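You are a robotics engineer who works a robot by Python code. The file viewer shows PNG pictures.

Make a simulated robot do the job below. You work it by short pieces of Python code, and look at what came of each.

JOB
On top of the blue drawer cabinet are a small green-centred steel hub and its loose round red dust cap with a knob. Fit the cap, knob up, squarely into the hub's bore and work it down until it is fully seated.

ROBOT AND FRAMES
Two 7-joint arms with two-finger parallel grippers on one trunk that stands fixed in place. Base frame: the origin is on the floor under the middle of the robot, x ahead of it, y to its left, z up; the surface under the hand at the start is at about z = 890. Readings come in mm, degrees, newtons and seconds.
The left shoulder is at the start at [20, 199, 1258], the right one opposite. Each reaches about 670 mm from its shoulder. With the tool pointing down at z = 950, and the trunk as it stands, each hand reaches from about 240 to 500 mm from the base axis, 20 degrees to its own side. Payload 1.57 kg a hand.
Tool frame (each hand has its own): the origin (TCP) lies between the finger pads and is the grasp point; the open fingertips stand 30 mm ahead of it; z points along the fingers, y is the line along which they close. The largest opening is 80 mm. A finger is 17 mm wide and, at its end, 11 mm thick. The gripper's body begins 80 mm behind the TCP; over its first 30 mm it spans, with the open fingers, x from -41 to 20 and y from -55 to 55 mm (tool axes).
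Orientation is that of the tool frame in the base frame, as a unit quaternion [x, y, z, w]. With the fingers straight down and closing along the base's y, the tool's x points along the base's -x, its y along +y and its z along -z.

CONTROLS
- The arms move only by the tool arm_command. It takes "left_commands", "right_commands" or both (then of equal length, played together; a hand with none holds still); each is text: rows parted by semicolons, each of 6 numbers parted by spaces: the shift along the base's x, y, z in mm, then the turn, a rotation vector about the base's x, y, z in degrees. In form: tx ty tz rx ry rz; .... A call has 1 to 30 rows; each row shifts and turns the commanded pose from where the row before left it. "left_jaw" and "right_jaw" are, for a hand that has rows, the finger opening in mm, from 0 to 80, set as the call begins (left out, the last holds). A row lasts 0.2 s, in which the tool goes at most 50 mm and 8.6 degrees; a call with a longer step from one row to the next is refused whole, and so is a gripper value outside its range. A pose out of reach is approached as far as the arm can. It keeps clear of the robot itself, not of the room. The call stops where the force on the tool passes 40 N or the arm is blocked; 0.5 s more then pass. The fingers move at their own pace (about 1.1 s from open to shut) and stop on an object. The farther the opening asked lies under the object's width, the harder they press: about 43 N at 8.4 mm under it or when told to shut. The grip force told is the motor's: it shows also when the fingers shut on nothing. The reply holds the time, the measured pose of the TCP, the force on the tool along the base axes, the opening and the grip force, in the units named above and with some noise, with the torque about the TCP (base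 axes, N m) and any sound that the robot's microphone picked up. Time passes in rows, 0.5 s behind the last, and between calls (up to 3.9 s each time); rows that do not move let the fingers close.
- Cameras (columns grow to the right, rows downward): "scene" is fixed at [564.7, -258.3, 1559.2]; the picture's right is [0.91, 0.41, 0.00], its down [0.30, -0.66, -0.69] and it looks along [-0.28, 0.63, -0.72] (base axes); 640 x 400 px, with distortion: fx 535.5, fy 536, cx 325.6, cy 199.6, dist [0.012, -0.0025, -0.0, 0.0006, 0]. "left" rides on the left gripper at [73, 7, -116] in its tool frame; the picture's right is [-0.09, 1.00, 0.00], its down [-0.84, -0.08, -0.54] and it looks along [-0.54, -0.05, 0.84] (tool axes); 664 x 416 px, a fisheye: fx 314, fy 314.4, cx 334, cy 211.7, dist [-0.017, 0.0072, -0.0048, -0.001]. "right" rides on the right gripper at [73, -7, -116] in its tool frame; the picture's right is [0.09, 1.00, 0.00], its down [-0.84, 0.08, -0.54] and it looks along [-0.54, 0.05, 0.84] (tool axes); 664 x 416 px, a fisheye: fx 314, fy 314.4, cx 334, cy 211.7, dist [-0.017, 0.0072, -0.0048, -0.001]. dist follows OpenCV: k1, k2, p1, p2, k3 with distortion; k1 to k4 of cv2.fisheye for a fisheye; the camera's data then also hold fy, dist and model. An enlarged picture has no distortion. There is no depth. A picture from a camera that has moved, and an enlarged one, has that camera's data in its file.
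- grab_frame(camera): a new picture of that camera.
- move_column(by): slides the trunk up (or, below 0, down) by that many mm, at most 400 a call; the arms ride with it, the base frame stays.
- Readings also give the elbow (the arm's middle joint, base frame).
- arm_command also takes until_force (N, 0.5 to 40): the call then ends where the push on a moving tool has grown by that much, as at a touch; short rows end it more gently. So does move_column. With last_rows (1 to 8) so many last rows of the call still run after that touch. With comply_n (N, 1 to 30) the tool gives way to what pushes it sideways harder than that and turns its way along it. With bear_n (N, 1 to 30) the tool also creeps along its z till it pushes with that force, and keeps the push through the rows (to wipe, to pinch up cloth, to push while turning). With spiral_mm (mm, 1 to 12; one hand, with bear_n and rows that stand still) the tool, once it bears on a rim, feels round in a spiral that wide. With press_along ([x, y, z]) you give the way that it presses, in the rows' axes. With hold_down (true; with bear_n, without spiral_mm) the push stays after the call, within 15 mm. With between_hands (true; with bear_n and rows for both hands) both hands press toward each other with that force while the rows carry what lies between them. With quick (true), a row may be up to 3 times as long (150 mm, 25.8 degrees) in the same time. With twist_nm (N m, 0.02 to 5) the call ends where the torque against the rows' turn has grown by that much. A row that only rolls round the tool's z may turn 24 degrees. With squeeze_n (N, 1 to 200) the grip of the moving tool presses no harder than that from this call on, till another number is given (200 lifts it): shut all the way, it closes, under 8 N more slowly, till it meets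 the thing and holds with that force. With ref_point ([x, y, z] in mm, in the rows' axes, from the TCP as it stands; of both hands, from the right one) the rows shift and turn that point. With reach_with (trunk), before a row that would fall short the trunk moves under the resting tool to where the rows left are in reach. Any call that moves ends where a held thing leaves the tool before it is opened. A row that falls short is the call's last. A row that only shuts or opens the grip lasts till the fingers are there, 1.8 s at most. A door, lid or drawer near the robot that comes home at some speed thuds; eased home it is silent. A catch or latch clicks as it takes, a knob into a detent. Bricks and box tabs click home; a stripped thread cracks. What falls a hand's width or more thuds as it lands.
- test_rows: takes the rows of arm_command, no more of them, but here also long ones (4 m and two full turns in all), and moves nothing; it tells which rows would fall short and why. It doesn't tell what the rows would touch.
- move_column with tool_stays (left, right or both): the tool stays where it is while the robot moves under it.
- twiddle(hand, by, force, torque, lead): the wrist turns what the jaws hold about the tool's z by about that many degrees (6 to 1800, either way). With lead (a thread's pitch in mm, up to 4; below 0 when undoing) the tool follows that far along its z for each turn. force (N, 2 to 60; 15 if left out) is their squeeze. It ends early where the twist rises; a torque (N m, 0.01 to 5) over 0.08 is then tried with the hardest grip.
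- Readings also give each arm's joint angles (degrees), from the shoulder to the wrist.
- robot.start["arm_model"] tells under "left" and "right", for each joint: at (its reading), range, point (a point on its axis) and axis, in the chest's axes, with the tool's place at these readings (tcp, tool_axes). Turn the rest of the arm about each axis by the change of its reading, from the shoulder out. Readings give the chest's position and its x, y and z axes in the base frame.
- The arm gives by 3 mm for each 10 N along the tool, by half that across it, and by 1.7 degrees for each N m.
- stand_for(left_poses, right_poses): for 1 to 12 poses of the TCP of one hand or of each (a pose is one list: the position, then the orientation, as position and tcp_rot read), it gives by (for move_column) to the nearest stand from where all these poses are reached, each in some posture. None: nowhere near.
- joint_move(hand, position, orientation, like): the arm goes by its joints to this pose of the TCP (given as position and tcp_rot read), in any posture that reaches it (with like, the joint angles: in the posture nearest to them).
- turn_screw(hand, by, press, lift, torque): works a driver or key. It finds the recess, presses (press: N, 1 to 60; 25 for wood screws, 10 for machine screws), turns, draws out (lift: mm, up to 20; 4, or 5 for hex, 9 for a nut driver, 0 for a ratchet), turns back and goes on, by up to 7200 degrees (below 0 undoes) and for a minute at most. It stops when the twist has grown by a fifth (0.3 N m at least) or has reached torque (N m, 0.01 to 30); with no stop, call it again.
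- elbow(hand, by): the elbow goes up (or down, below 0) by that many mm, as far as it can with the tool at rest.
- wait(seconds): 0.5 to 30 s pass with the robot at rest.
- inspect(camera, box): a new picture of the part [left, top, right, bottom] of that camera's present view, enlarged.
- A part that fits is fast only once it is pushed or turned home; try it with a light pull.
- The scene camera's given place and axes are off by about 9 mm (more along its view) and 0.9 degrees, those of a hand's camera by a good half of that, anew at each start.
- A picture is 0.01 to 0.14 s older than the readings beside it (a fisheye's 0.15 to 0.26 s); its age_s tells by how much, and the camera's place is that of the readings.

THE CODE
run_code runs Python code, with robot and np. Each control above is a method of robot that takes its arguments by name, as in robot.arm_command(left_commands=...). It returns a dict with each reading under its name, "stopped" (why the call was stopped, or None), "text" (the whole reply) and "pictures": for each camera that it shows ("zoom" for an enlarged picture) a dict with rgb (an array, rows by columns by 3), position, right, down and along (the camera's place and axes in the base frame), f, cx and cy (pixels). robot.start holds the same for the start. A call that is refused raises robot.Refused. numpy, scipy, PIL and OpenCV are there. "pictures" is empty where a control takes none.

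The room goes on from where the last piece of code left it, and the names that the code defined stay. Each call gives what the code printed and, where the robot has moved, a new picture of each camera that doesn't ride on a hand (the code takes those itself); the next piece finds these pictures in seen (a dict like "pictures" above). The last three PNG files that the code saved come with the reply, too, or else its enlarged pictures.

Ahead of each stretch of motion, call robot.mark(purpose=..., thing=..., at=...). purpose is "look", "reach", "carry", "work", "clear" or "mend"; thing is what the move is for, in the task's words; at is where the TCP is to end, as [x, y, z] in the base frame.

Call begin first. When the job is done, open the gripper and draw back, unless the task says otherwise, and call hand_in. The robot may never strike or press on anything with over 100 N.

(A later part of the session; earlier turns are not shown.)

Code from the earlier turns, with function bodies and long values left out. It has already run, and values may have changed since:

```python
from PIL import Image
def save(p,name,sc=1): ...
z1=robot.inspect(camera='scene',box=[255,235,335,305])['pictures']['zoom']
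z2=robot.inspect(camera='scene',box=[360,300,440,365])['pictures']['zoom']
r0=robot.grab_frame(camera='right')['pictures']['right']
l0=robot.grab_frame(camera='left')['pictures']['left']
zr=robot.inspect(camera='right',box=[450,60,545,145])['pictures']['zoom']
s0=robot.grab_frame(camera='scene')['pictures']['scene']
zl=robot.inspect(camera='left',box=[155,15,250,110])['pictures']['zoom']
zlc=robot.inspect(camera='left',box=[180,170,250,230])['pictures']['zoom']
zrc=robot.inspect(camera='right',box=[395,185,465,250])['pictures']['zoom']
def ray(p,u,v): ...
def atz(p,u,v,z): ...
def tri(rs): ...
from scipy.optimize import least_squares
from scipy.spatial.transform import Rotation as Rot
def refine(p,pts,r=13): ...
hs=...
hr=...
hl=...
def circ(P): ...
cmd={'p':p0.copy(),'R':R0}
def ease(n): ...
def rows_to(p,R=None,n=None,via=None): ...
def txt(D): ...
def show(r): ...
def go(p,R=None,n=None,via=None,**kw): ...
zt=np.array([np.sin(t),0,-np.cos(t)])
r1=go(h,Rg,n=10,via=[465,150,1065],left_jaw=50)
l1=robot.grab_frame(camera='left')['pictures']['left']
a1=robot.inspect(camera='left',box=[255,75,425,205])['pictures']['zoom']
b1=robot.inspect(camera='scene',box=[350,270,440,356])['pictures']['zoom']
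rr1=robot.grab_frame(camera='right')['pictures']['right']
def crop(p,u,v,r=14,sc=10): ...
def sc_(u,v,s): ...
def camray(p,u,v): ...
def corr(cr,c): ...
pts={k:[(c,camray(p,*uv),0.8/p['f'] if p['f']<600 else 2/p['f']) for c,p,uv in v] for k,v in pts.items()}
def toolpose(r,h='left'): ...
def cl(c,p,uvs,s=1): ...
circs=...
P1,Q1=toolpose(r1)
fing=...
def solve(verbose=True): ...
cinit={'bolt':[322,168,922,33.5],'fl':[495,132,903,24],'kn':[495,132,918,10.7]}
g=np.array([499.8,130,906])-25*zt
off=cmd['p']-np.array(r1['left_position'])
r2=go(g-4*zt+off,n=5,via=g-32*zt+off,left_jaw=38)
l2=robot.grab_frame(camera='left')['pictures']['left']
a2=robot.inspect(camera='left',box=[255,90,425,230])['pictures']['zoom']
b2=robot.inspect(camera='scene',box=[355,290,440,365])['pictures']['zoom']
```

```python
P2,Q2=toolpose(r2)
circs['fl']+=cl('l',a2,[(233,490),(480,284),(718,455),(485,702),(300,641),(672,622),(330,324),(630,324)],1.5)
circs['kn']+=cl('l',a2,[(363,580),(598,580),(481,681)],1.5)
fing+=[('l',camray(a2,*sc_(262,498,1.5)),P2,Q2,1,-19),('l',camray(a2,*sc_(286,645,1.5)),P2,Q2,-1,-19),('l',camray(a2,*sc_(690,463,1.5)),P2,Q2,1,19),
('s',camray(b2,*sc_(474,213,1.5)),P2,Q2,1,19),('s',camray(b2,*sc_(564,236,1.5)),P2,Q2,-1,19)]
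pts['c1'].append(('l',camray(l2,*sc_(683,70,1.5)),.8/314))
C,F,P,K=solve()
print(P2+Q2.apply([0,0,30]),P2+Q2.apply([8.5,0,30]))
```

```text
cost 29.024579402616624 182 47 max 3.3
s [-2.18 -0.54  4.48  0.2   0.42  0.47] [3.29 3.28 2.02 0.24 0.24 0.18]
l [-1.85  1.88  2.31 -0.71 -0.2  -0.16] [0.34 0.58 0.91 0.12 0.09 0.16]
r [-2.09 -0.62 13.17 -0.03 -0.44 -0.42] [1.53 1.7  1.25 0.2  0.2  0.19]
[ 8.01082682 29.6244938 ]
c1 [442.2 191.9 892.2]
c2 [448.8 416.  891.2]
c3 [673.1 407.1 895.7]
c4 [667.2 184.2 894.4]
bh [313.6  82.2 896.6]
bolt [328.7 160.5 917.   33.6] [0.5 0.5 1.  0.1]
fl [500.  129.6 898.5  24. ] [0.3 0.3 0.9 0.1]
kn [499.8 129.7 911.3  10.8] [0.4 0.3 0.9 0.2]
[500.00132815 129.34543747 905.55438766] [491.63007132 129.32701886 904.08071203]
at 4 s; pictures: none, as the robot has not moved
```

```python
r3=go(cmd['p']+4.5*zt+[-0.1,0.3,0],n=1)
r4=robot.arm_command(left_commands='0 0 0 0 0 0',left_jaw=0);show(r4)
a3=robot.inspect(camera='left',box=[255,90,425,230])['pictures']['zoom'];save(a3,'a3.png',1.5)
b3=robot.inspect(camera='scene',box=[355,290,440,365])['pictures']['zoom'];save(b3,'b3.png',1.5)
```

```text
stopped None
time_s 4.5
left_position [496.7, 129.3, 931.0]
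left_tcp_rot [-0.002, 0.996, 0.0, 0.088]
left_contact_force [-0.6, 1.2, 0.2]
left_wrist_torque [-0.03, 0.0, 0.01]
left_gripper_width 38.0
left_gripper_force 0.2
left_joint angles [70.5, 2.9, -69.7, 25.5, 60.7, -71.0, 22.3]
chest position [-0.0, 0.8, 1258.3]
stopped None
time_s 5.4
left_position [496.8, 129.2, 931.1]
left_tcp_rot [-0.001, 0.996, 0.0, 0.088]
left_contact_force [-0.9, 0.3, -0.6]
left_wrist_torque [-0.01, -0.03, 0.02]
left_gripper_width 20.5
left_gripper_force 43.3
left_joint angles [70.5, 2.9, -69.7, 25.4, 60.7, -70.9, 22.3]
chest position [-0.0, 0.8, 1258.3]
at 5 s; pictures: scene, a3.png, b3.png
```

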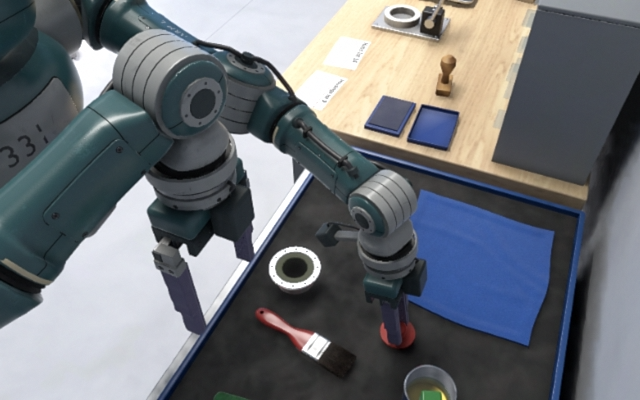

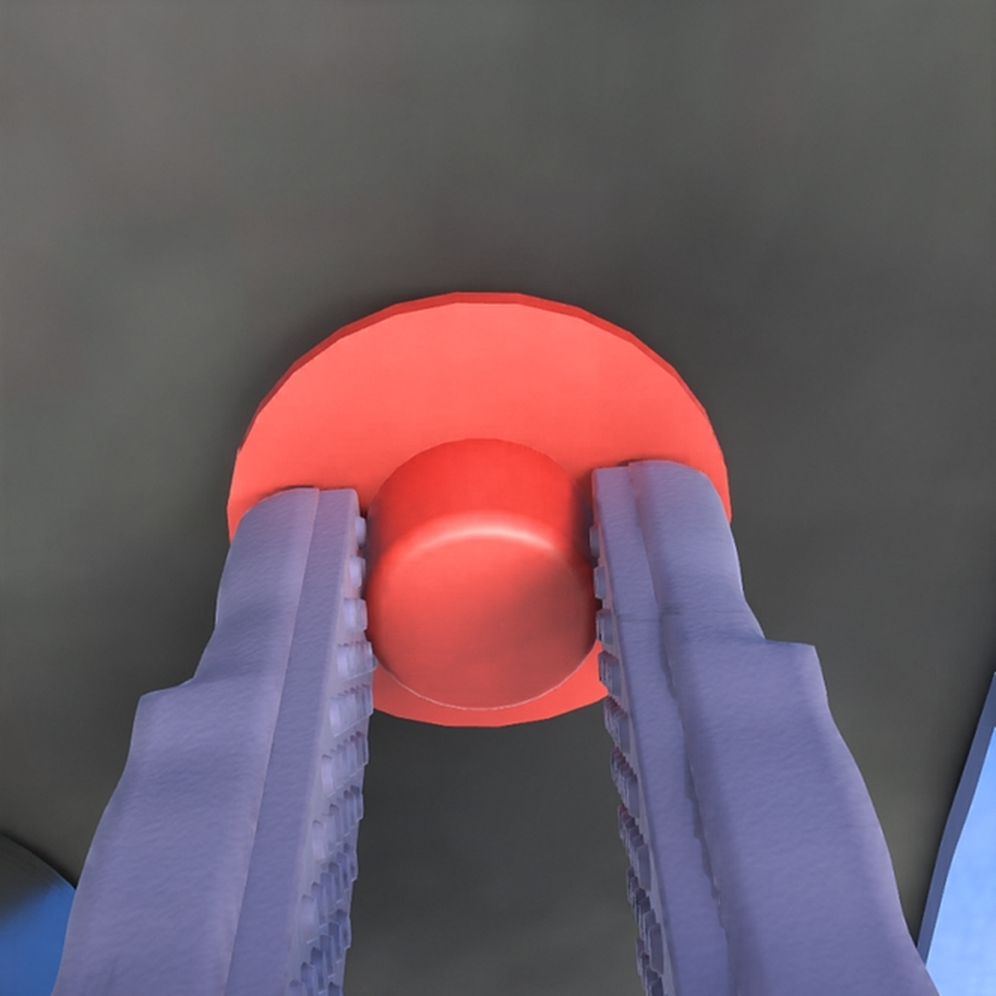

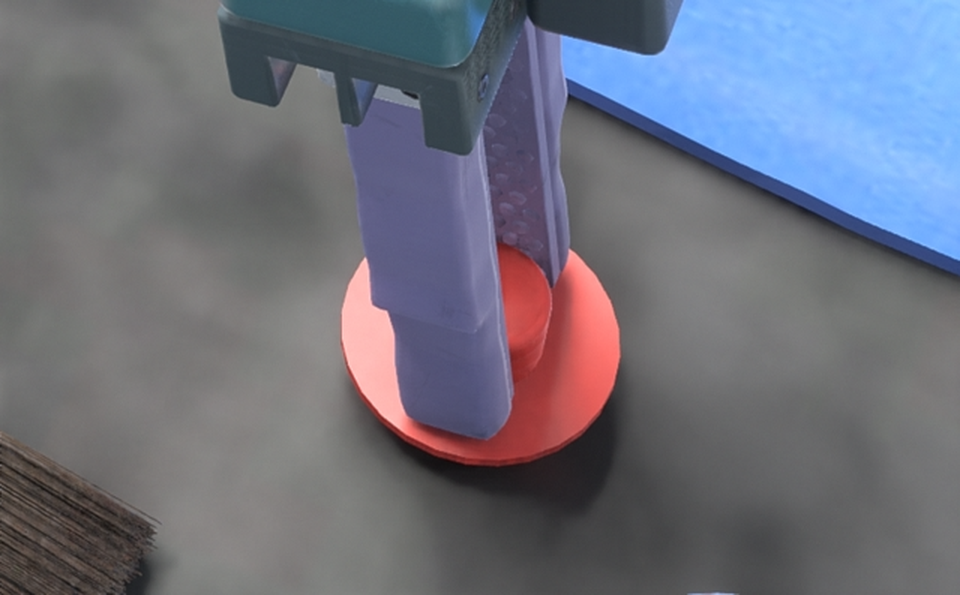

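```python
P4,Q4=toolpose(r4)
capoff=np.array([500.3,129.6,898.5])-P4
off=cmd['p']-P4;print(off,capoff)
tgt=np.array([328.7-capoff[0],160.5-capoff[1],974])
a=cmd['p'];b=tgt+[0.2,0.8,2.2]
s=ease(11)[:,None]
c1=a+[-12,0,70];c2=b+[45,-8,28]
Pp=(1-s)**3*a+3*s*(1-s)**2*c1+3*s**2*(1-s)*c2+s**3*b
print(Pp.round(0))
D=np.c_[np.diff(Pp,axis=0),np.zeros((11,3))]
tr=robot.test_rows(left_commands=txt(D))['text'];print(tr)
if 'every row' in tr:
    robot.mark(purpose='carry',thing='red dust cap',at=tgt.round(1).tolist())
    r5=robot.arm_command(left_commands=txt(D));cmd['p']=b;show(r5)
    a5=robot.inspect(camera='left',box=[245,60,425,230])['pictures']['zoom'];save(a5,'a5.png',1.5)
    b5=robot.inspect(camera='scene',box=[255,225,335,305])['pictures']['zoom'];save(b5,'b5.png',1.5)
    c5=robot.inspect(camera='right',box=[455,60,555,150])['pictures']['zoom'];save(c5,'c5.png',1.5)
```

```text
[-1.15704914  1.9         1.63394817] [  3.5   0.4 -32.6]
[[496. 131. 933.]
 [493. 131. 944.]
 [486. 132. 957.]
 [474. 134. 970.]
 [456. 137. 981.]
 [435. 141. 989.]
 [411. 145. 993.]
 [387. 150. 993.]
 [365. 154. 990.]
 [347. 157. 986.]
 [334. 159. 981.]
 [325. 161. 976.]]
every row is in reach
stopped None
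time_s 8.1
left_position [326.2, 160.6, 976.7]
left_tcp_rot [-0.001, 0.996, 0.0, 0.088]
left_contact_force [0.1, -0.4, -0.1]
left_wrist_torque [-0.01, 0.02, 0.02]
left_gripper_width 20.5
left_gripper_force 43.3
left_joint angles [57.2, 45.7, -69.3, 118.0, 59.1, -92.8, 66.3]
chest position [-0.0, 0.8, 1258.3]
at 8 s; pictures: scene, a5.png, b5.png, c5.png
```

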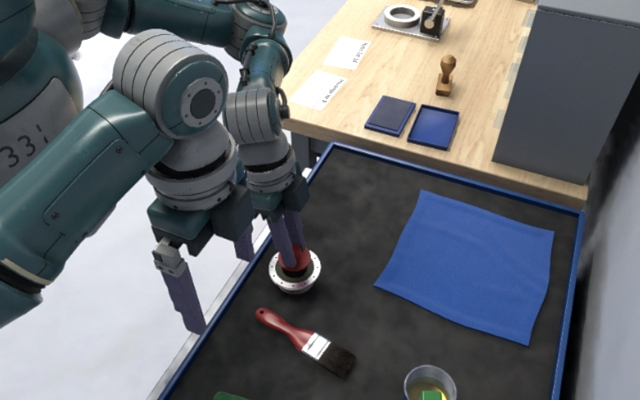

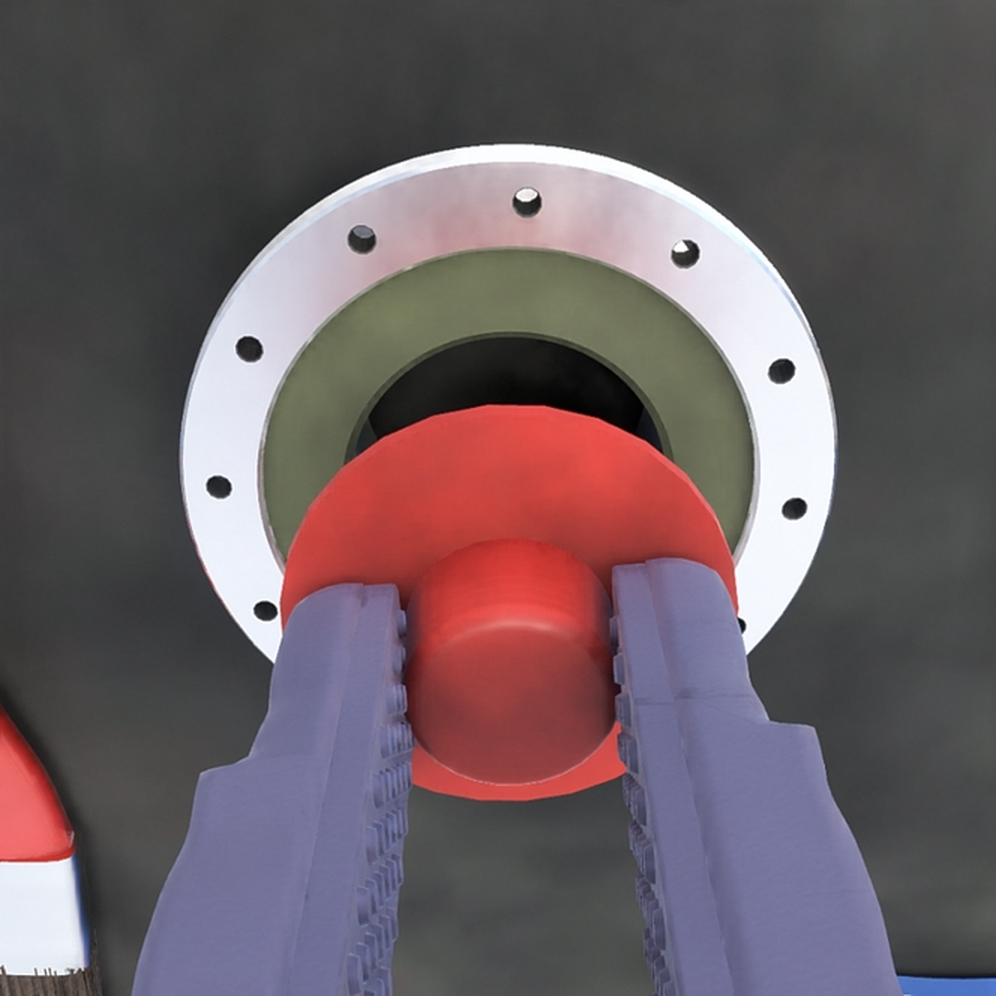

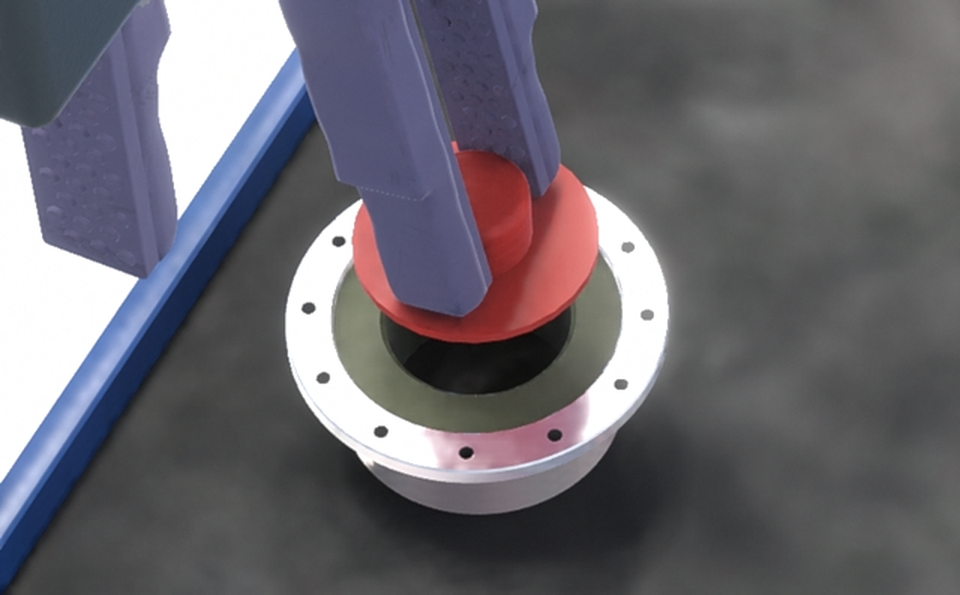

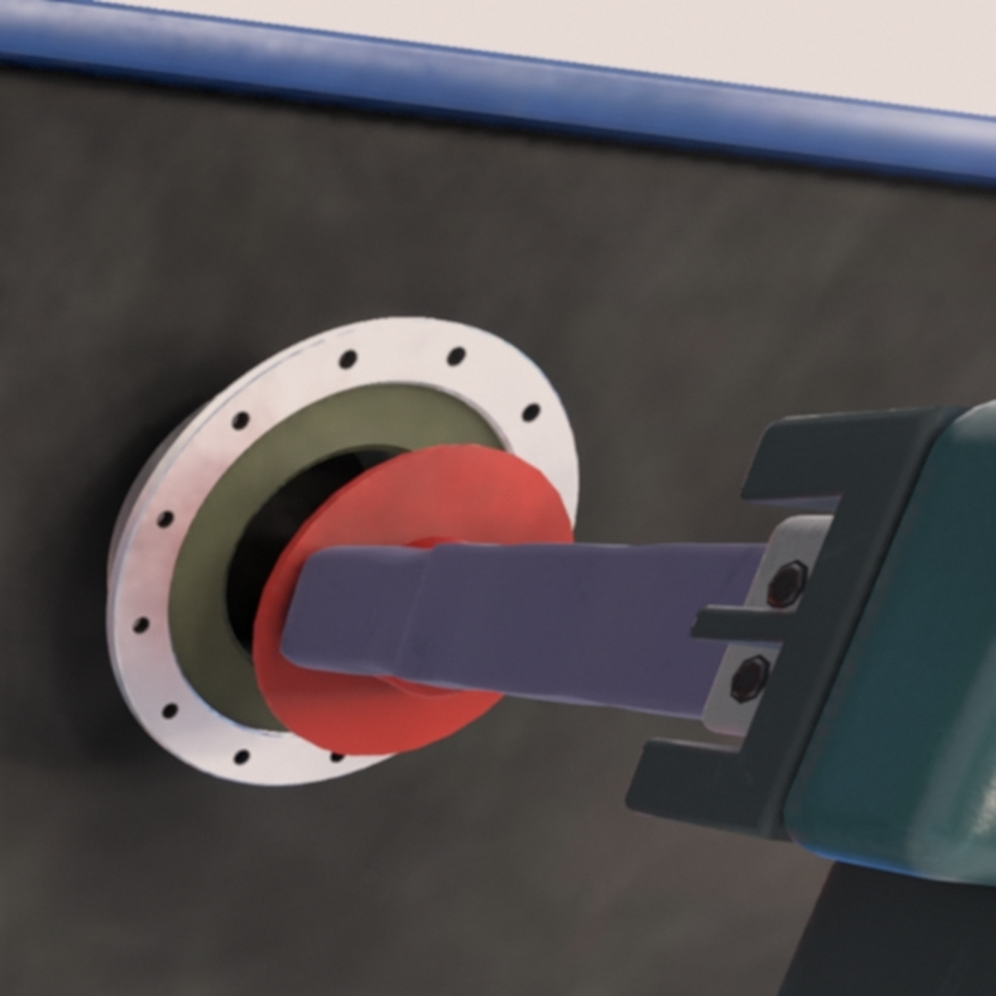

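```python
circs['bolt']+=cl('l',a5,[(527,202),(685,254),(781,371),(794,508),(362,240),(249,349),(218,486),(265,610)],1.5)
circs['fl2']=cl('l',a5,[(281,610),(738,600),(505,800),(430,791),(600,783),(500,414)],1.5)+cl('s',b5,[(353,240),(598,235),(565,165),(480,336),(455,143)],1.5)+cl('r',c5,[(465,444),(572,530),(365,753),(500,694),(540,472)],1.5)
cinit['fl2']=[329,161,944,24]
circs['bore']=cl('l',a5,[(510,332),(346,455),(672,450),(395,372),(620,368)],1.5)+cl('l',zl,[(272,355),(350,283),(400,502),(304,453)])+cl('s',z1,[(244,183),(318,124),(394,185)])
cinit['bore']=[329,161,916,19]
C,F,P,K=solve()
print(K['bolt']-K['fl2'])
```

```text
cost 35.85720392936447 218 55 max 3.4
s [-0.5  -0.62  4.19  0.15  0.24  0.25] [3.13 3.11 1.79 0.23 0.23 0.12]
l [-1.68  2.43  2.2  -0.52 -0.19 -0.46] [0.31 0.54 0.87 0.09 0.08 0.09]
r [-2.820e+00  6.000e-02  1.365e+01 -1.000e-02 -3.500e-01 -6.600e-01] [1.39 1.51 1.15 0.18 0.19 0.17]
[ 8.01875691 29.67923127]
c1 [441.9 191.8 892. ]
c2 [447.5 416.  890.5]
c3 [672.1 408.2 894.4]
c4 [667.1 185.  893.8]
bh [313.9  81.1 896.8]
bolt [328.7 159.5 916.9  33.6] [0.4 0.3 0.8 0.1]
fl [500.1 129.6 898.3  24. ] [0.3 0.2 0.8 0.1]
kn [499.8 129.7 911.1  10.8] [0.4 0.3 0.9 0.2]
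fl2 [329.7 159.1 942.1  23.8] [0.4 0.3 0.8 0.1]
bore [328.8 159.6 915.5  19.4] [0.4 0.3 0.9 0.1]
[ -0.95890698   0.41202906 -25.12577528   9.78060126]
at 8 s; pictures: none, as the robot has not moved
```

```python
robot.mark(purpose='carry',thing='red dust cap',at=[325.2,161.0,956])
r6=robot.arm_command(left_commands='-0.5 0.2 -5 0 0 0;-0.5 0.2 -5 0 0 0;0 0 -4 0 0 0;0 0 -2 0 0 0;'+';'.join(['0 0 -1 0 0 0']*11),until_force=5)
print(r6['text'])
def views(tag):
    a=robot.inspect(camera='left',box=[245,60,425,230])['pictures']['zoom'];save(a,f'a{tag}.png',1.5)
    b=robot.inspect(camera='scene',box=[255,225,335,305])['pictures']['zoom'];save(b,f'b{tag}.png',1.5)
    c=robot.inspect(camera='right',box=[455,60,555,150])['pictures']['zoom'];save(c,f'c{tag}.png',1.5)
    return a,b,c
a6,b6,c6=views(6)
```

```text
time_s: 11.3
left_position: [324.6, 160.4, 953.5]
left_tcp_rot: [-0.002, 0.996, 0.0, 0.087]
left_contact_force: [0.8, 0.0, -1.6]
left_wrist_torque: [0.03, 0.01, 0.0]
left_gripper_width: 20.5
left_gripper_force: 43.2
left_joint angles: [54.2, 45.4, -71.0, 116.1, 55.6, -89.5, 65.6]
left_elbow: [173.5, 350.9, 1154.4]
right_position: [348.0, -22.0, 1143.8]
right_tcp_rot: [0.0, 1.0, 0.0, 0.0]
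right_contact_force: [0.2, -0.1, -0.7]
right_wrist_torque: [0.02, 0.02, -0.01]
right_gripper_width: 80.0
right_gripper_force: 0.0
right_joint angles: [91.9, 8.5, -69.2, 80.5, -91.7, 111.1, -108.0]
right_elbow: [262.4, -209.4, 1274.9]
left joints allow a turn about the tool's z of: [250.0, -130.0]
trunk travel left (down, up): [-633.0, 607.0]
chest position: [-0.1, 0.8, 1258.3]
chest axes: [[1.0, 0.0, -0.0001], [0.0, 1.0, -0.0001], [0.0001, 0.0001, 1.0]]
heard: snap
stopped in row 13 (left hand): the force on the tool changed by as much as was asked; the commanded pose now lies on the row's line, as far along as the tool got
at 11 s; pictures: scene, a6.png, b6.png, c6.png
```

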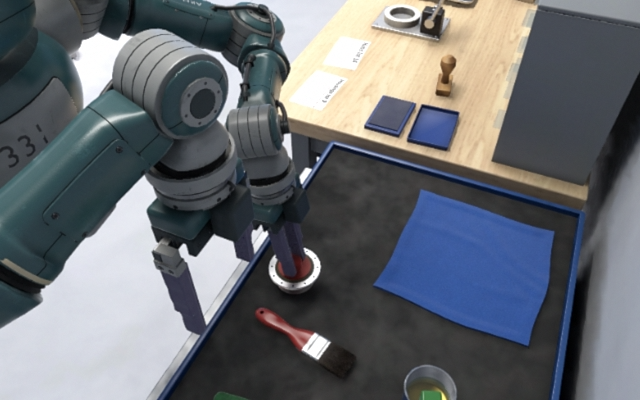

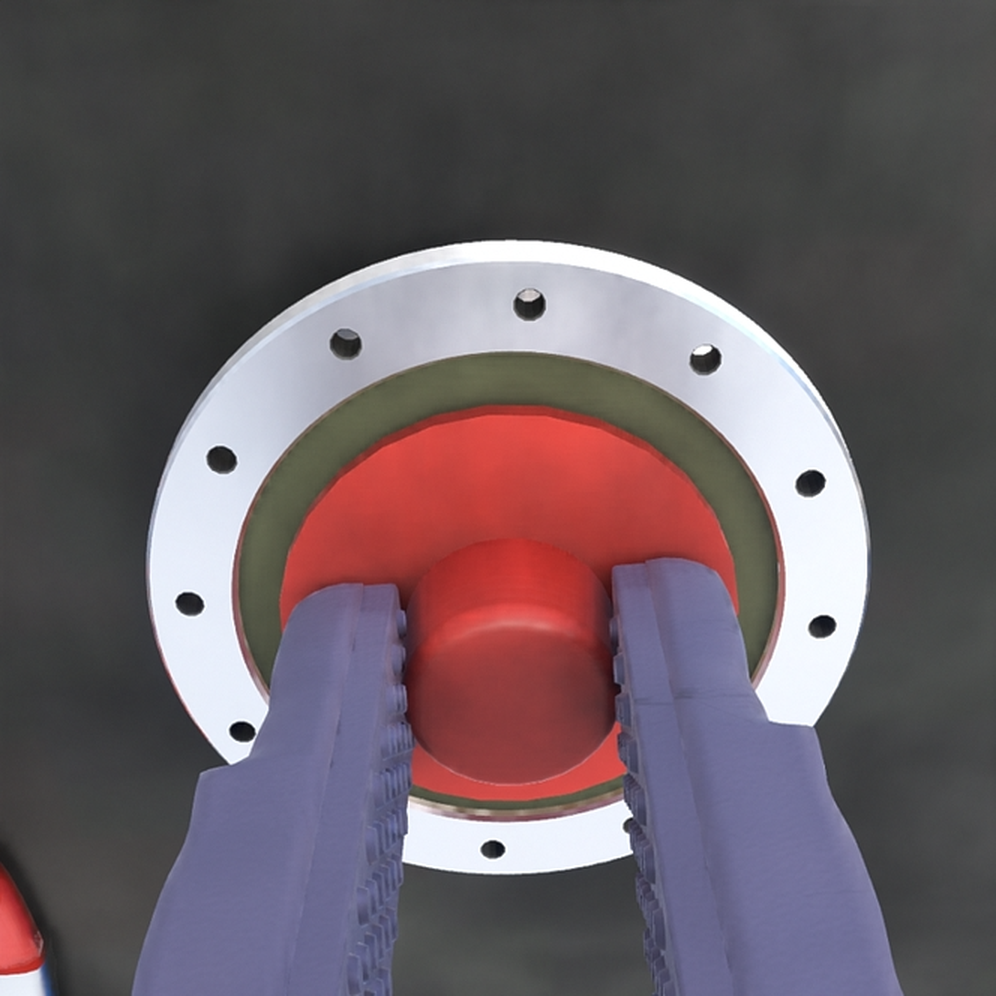

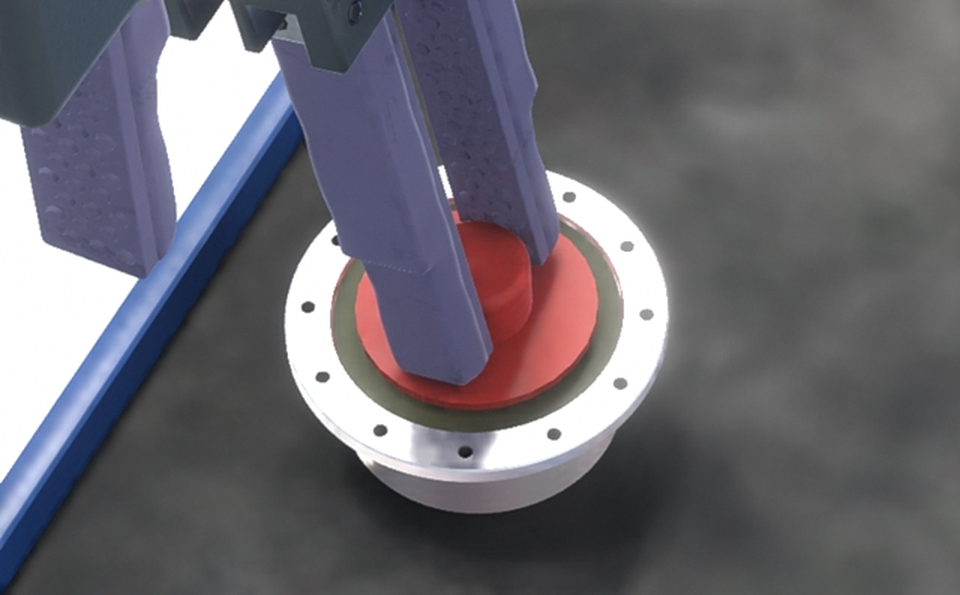

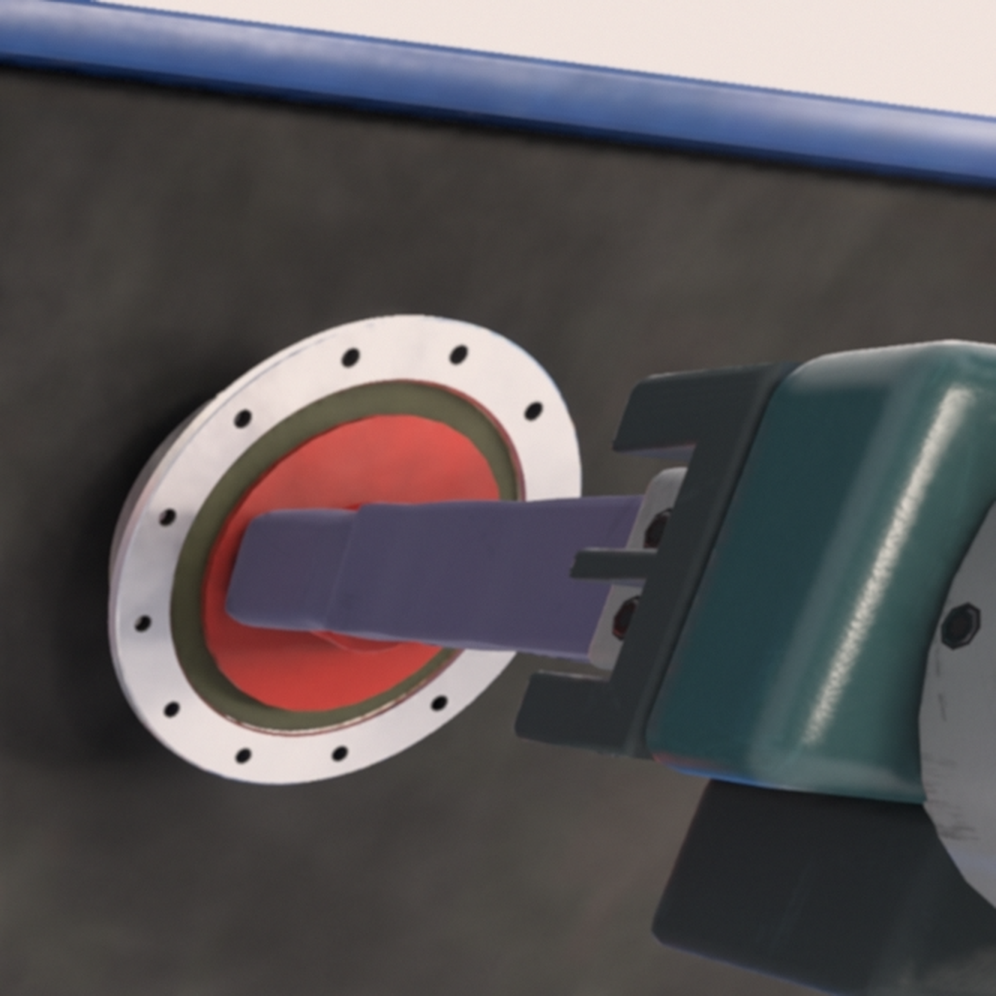

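```python
def fitc(obs,x0,r=None):
    def res(x):
        e=[]
        for c,cr in obs:
            o,d=corr(cr,C[c]);X=o+d*(x[2]-o[2])/d[2];e.append(np.linalg.norm(X[:2]-x[:2])-(x[3] if r is None else r))
        return e
    s=least_squares(res,np.array(x0,float));return s.x.round(2),np.std(s.fun).round(2)
print('bolt',fitc(cl('l',a6,[(529,304),(705,359),(810,483),(821,626),(492,849),(242,731),(189,603),(221,459),(345,343)],1.5)+cl('s',b6,[(569,197),(627,246),(646,314),(620,383),(554,434),(465,452),(380,430),(322,377),(307,307)],1.5),[328,160,917,33.6]))
print('cap',fitc(cl('l',a6,[(281,610),(738,600),(505,800),(430,791),(600,783),(500,414)],1.5)+cl('s',b6,[(356,308),(599,308),(562,235),(480,404),(455,212)],1.5),[328,160,919,24]))
robot.mark(purpose='work',thing='red dust cap',at=[324.6,160.4,952])
r7=robot.arm_command(left_commands=';'.join(['0 0 0 0 0 0']*6),bear_n=25,press_along=[0,0,-1])
print(r7['text'])
a7,b7,c7=views(7)
```

```text
bolt (array([328.63, 159.6 , 917.08,  33.5 ]), np.float64(0.15))
cap (array([328.89, 159.65, 919.1 ,  23.89]), np.float64(0.16))
time_s: 12.7
left_position: [324.8, 160.3, 953.5]
left_tcp_rot: [-0.001, 0.996, -0.001, 0.089]
left_contact_force: [-6.7, 1.0, 23.9]
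left_mean force: [-5.84, 0.75, 20.76]
left_wrist_torque: [0.04, 0.15, 0.02]
left_gripper_width: 20.5
left_gripper_force: 42.6
left_joint angles: [54.0, 45.3, -70.9, 116.2, 55.4, -89.5, 65.6]
left_elbow: [175.3, 354.4, 1154.3]
right_position: [348.3, -21.3, 1143.0]
right_tcp_rot: [0.0, 1.0, 0.001, 0.0]
right_contact_force: [-0.5, -0.2, 0.5]
right_mean force: [0.14, 0.03, 0.18]
right_wrist_torque: [0.04, 0.04, 0.02]
right_gripper_width: 80.0
right_gripper_force: 0.1
right_joint angles: [91.8, 8.5, -69.3, 80.6, -91.7, 111.0, -108.0]
right_elbow: [262.4, -209.4, 1274.9]
left joints allow a turn about the tool's z of: [250.0, -140.0]
trunk travel left (down, up): [-633.0, 607.0]
chest position: [-1.0, -0.1, 1258.0]
chest axes: [[1.0, 0.0, 0.0002], [0.0, 1.0, 0.0009], [-0.0002, -0.0009, 1.0]]
at 13 s; pictures: scene, a7.png, b7.png, c7.png
```

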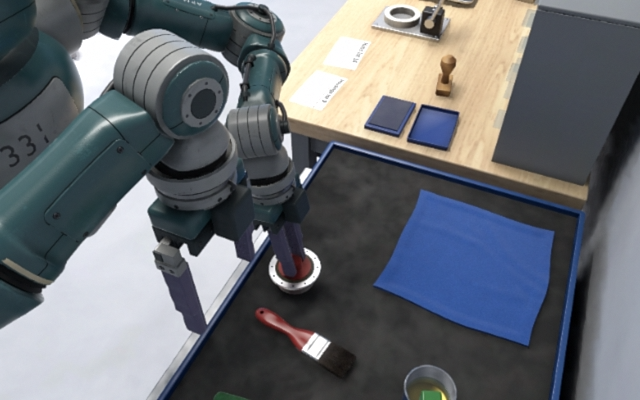

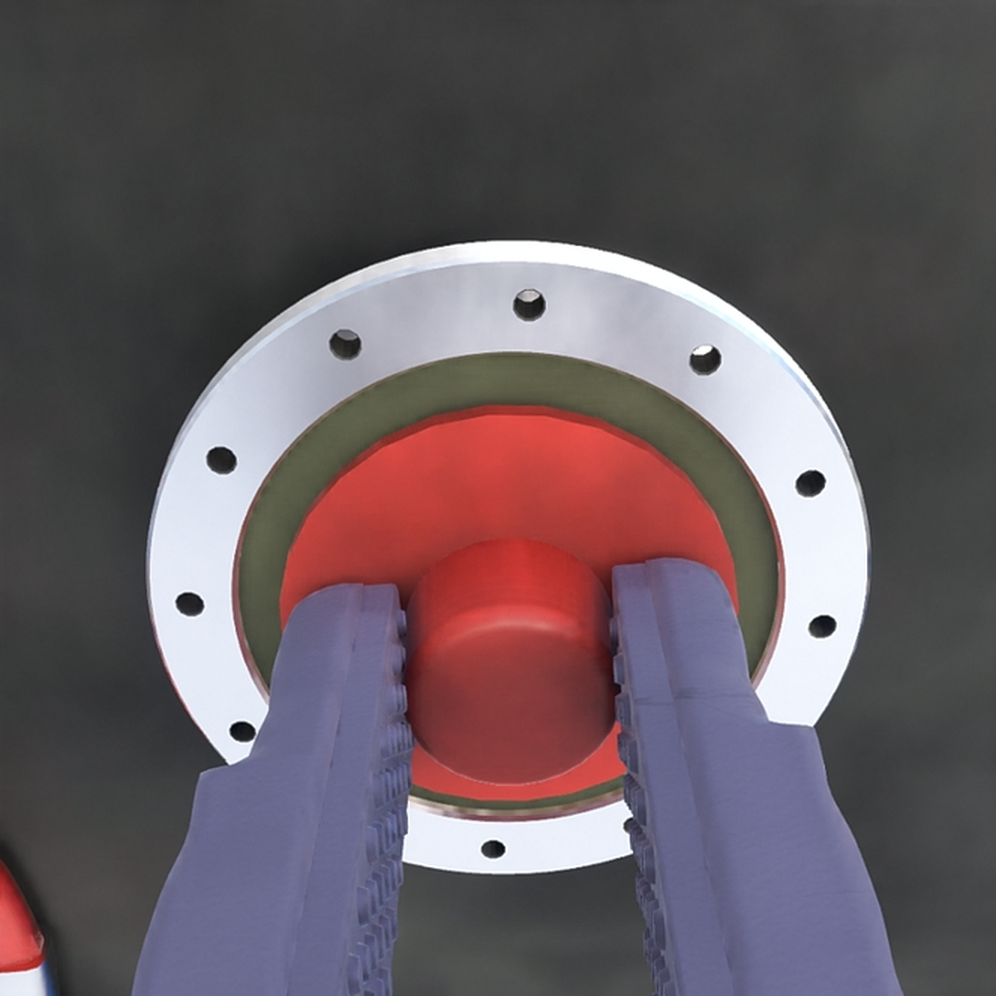

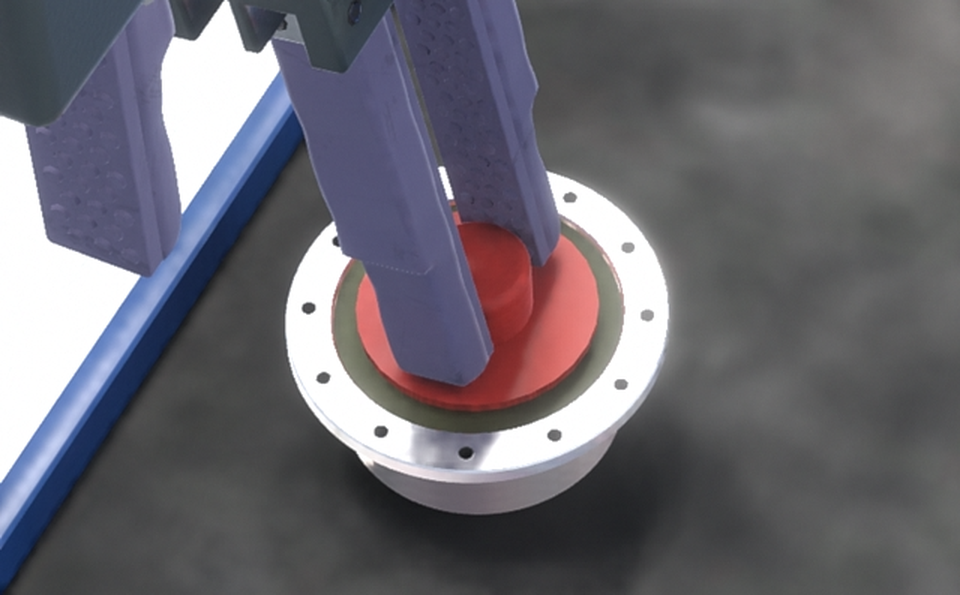

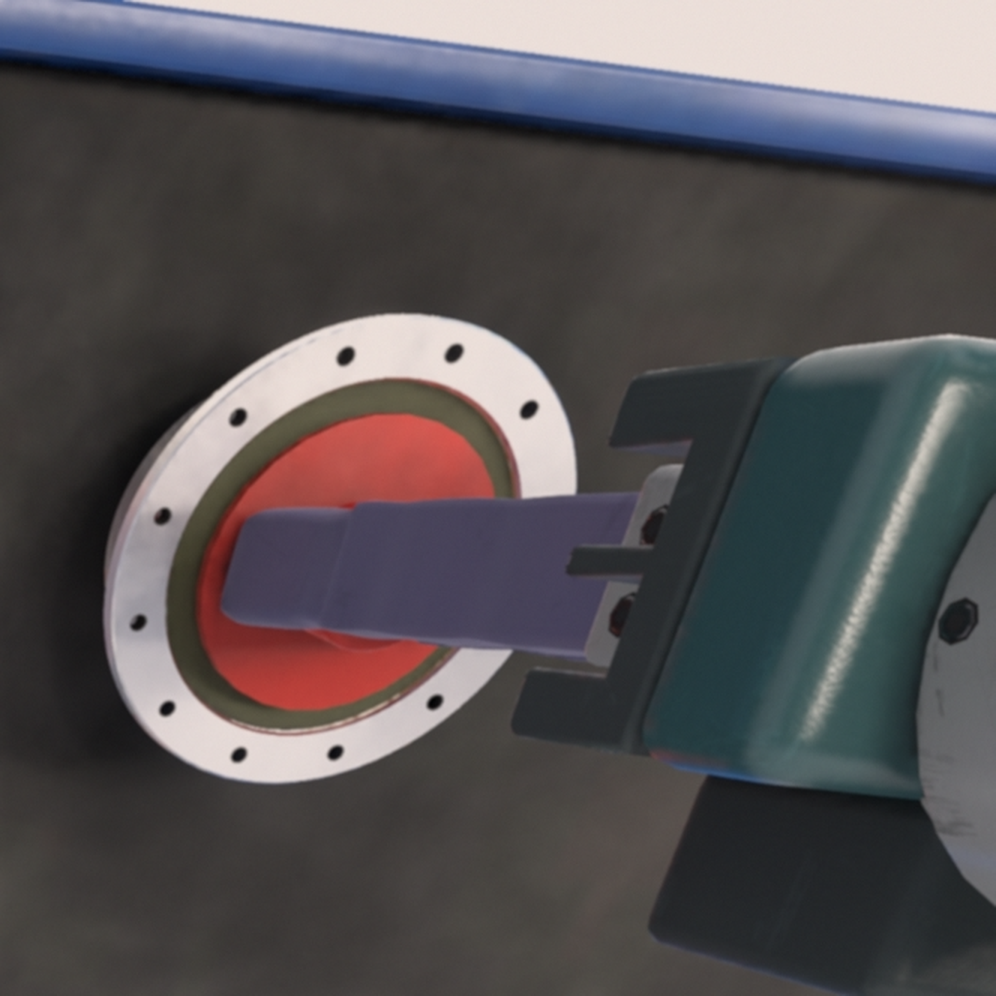

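```python
d1=robot.inspect(camera='left',box=[305,85,370,140])['pictures']['zoom'];save(d1,'d1.png',1.5)
d2=robot.inspect(camera='scene',box=[280,258,324,290])['pictures']['zoom'];save(d2,'d2.png',2)
d3=robot.inspect(camera='right',box=[465,80,505,125])['pictures']['zoom'];save(d3,'d3.png',1.5)
def z_on_cyl(c,p,u,v,s,cx,cy,r,near=True):
    o,d=corr(camray(p,*sc_(u,v,s)),C[c]);q=o[:2]-[cx,cy]
    A=d[:2]@d[:2];B=2*q@d[:2];Cc=q@q-r*r;sq=np.sqrt(B*B-4*A*Cc)
    t=(-B-sq)/(2*A) if near else (-B+sq)/(2*A)
    return (o+t*d).round(2)
print('flange top/bottom',z_on_cyl('l',a2,480,284,1.5,500.1,129.6,24),z_on_cyl('l',a2,480,274.5,1.5,500.1,129.6,24))
print('hub bore bottom',fitc(cl('l',zl,[(337,362),(372,295),(356,433),(390,468),(425,484)])+cl('s',z1,[(325,189),(280,201),(370,206)]),[328,160,890,18]))
```

```text
flange top/bottom [476.2  131.78 898.77] [476.2  131.81 896.94]
hub bore bottom (array([329.43, 158.88, 888.64,  18.7 ]), np.float64(0.53))
at 13 s; pictures: d1.png, d2.png, d3.png
```

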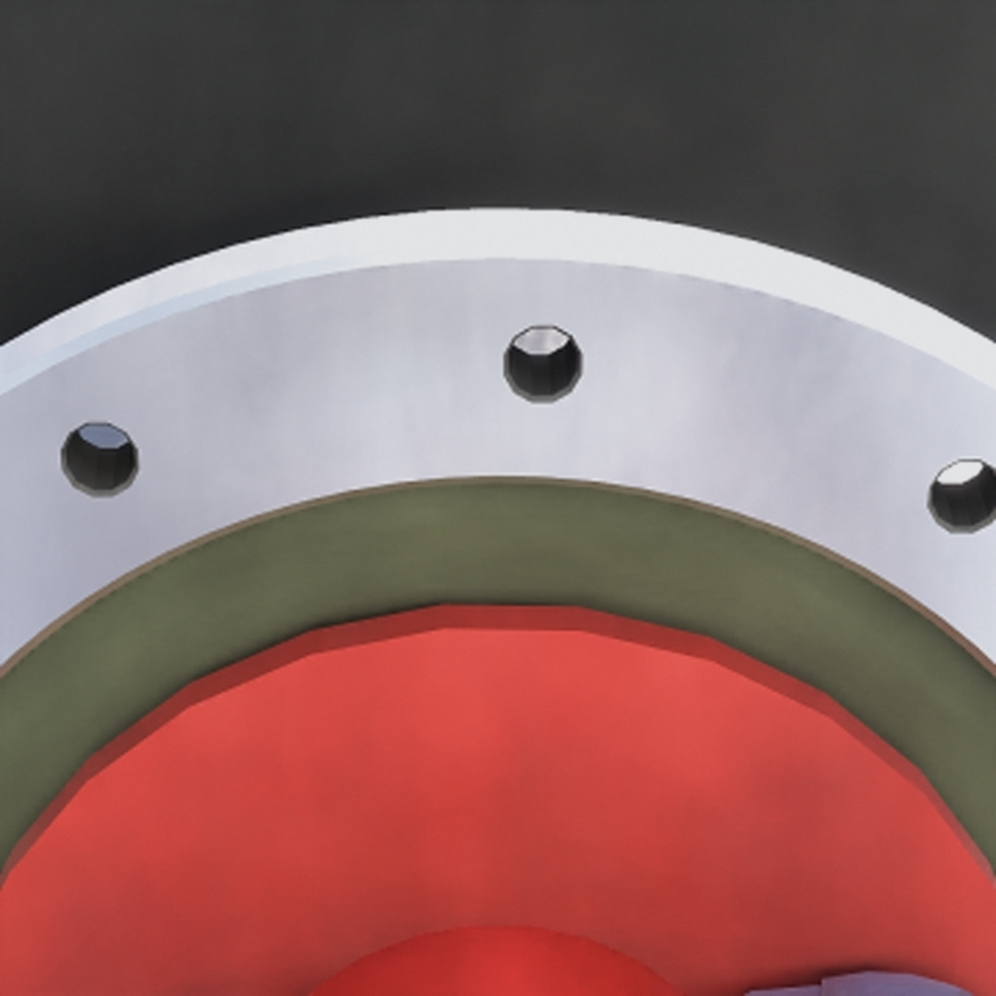

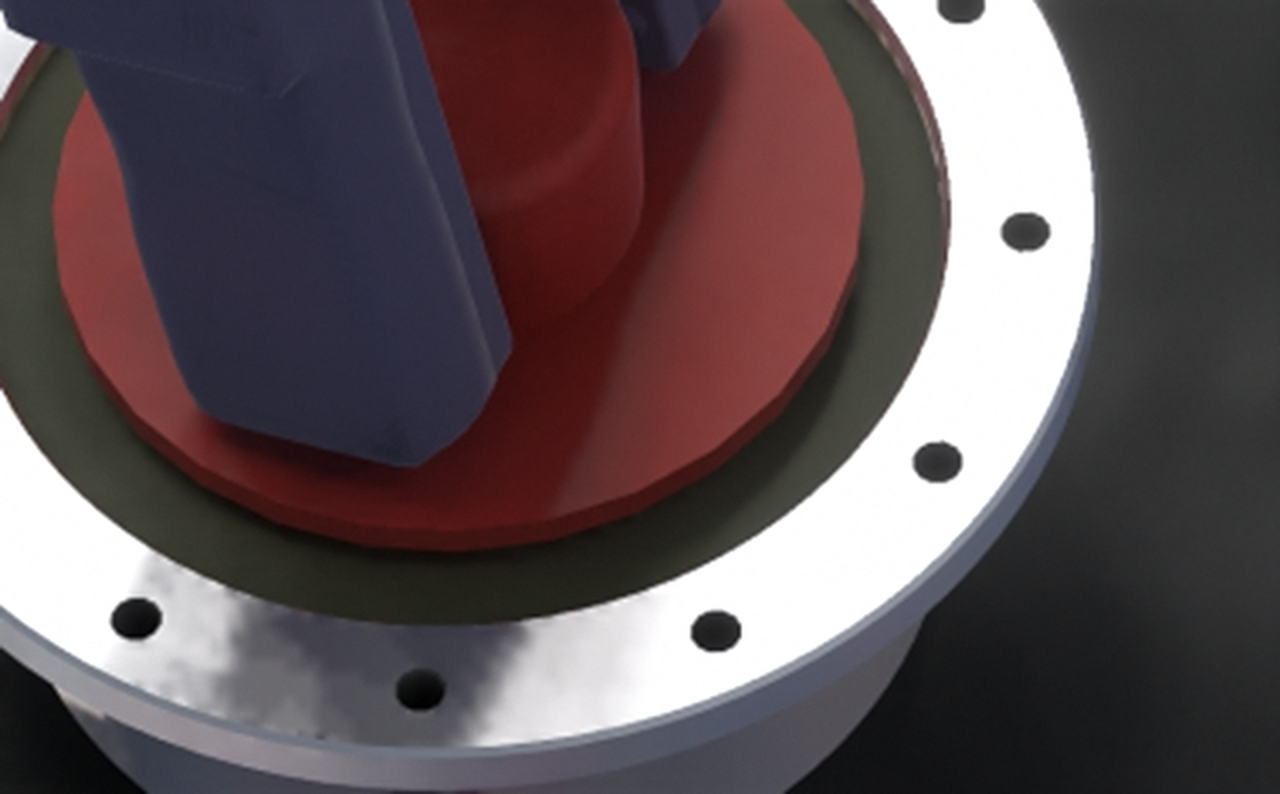

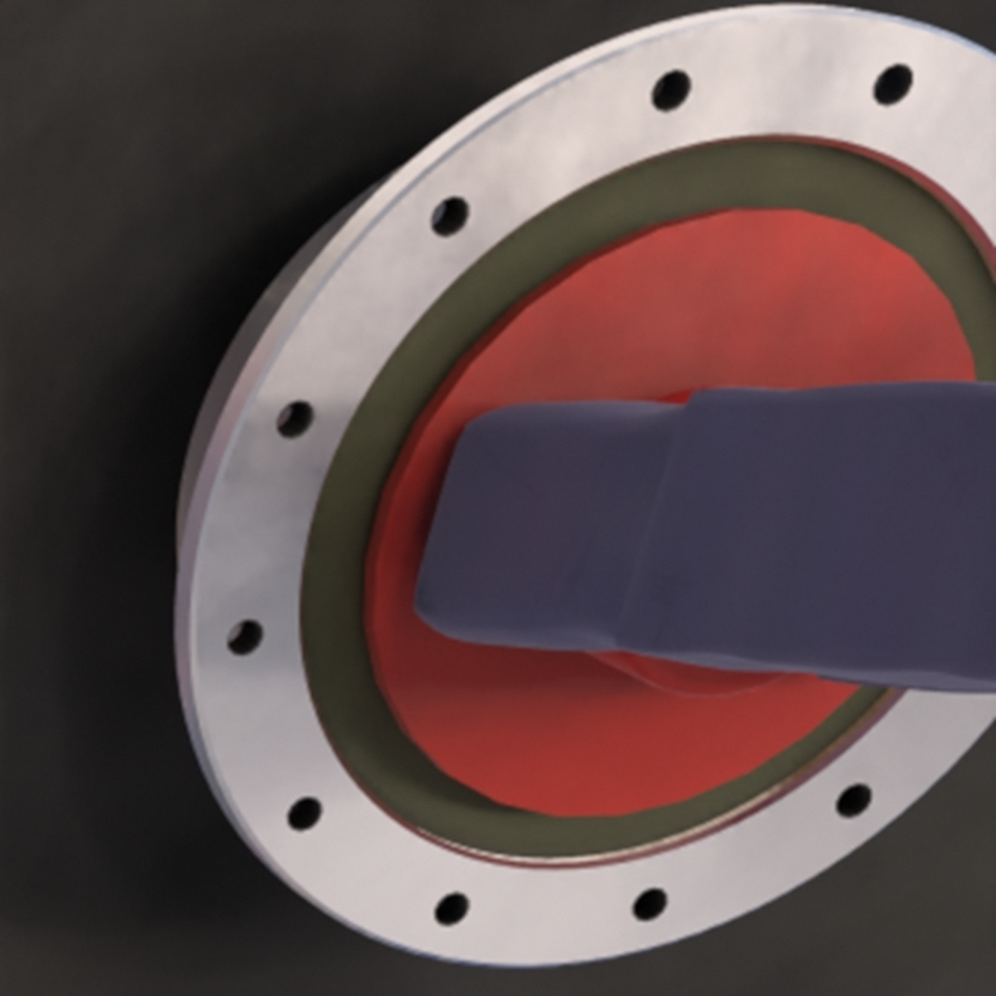

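```python
robot.mark(purpose='work',thing='red dust cap',at=[324.7,160.3,952.5])
rz=[0,0,3,4,-4,-6,-4,4,3,0,0]
r8=robot.arm_command(left_commands=';'.join(f'0 0 0 0 0 {x}' for x in rz),bear_n=30,press_along=[0,0,-1],ref_point=[3.7,-0.2,-35])
print(r8['text'])
a8,b8,c8=views(8)
```

```text
time_s: 15.1
left_position: [327.9, 159.6, 953.1]
left_tcp_rot: [0.0, 0.996, -0.001, 0.091]
left_contact_force: [-2.7, 1.0, 27.9]
left_mean force: [-3.96, 1.21, 30.94]
left_wrist_torque: [0.0, 0.04, -0.08]
left_gripper_width: 20.5
left_gripper_force: 42.8
left_joint angles: [53.5, 45.1, -70.3, 115.8, 54.9, -89.5, 65.0]
left_elbow: [173.8, 349.3, 1152.8]
right_position: [349.4, -21.1, 1143.5]
right_tcp_rot: [0.0, 1.0, 0.001, 0.001]
right_contact_force: [0.3, 0.0, -0.4]
right_mean force: [-0.11, 0.09, 0.44]
right_wrist_torque: [0.0, 0.01, -0.01]
right_gripper_width: 80.0
right_gripper_force: 0.1
right_joint angles: [91.8, 8.5, -69.3, 80.5, -91.7, 111.0, -108.0]
right_elbow: [262.4, -209.4, 1274.9]
left joints allow a turn about the tool's z of: [250.0, -140.0]
trunk travel left (down, up): [-633.0, 607.0]
chest position: [0.7, 1.3, 1258.7]
chest axes: [[1.0, 0.0, 0.0012], [0.0, 1.0, 0.0011], [-0.0012, -0.0011, 1.0]]
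at 15 s; pictures: scene, a8.png, b8.png, c8.png
```

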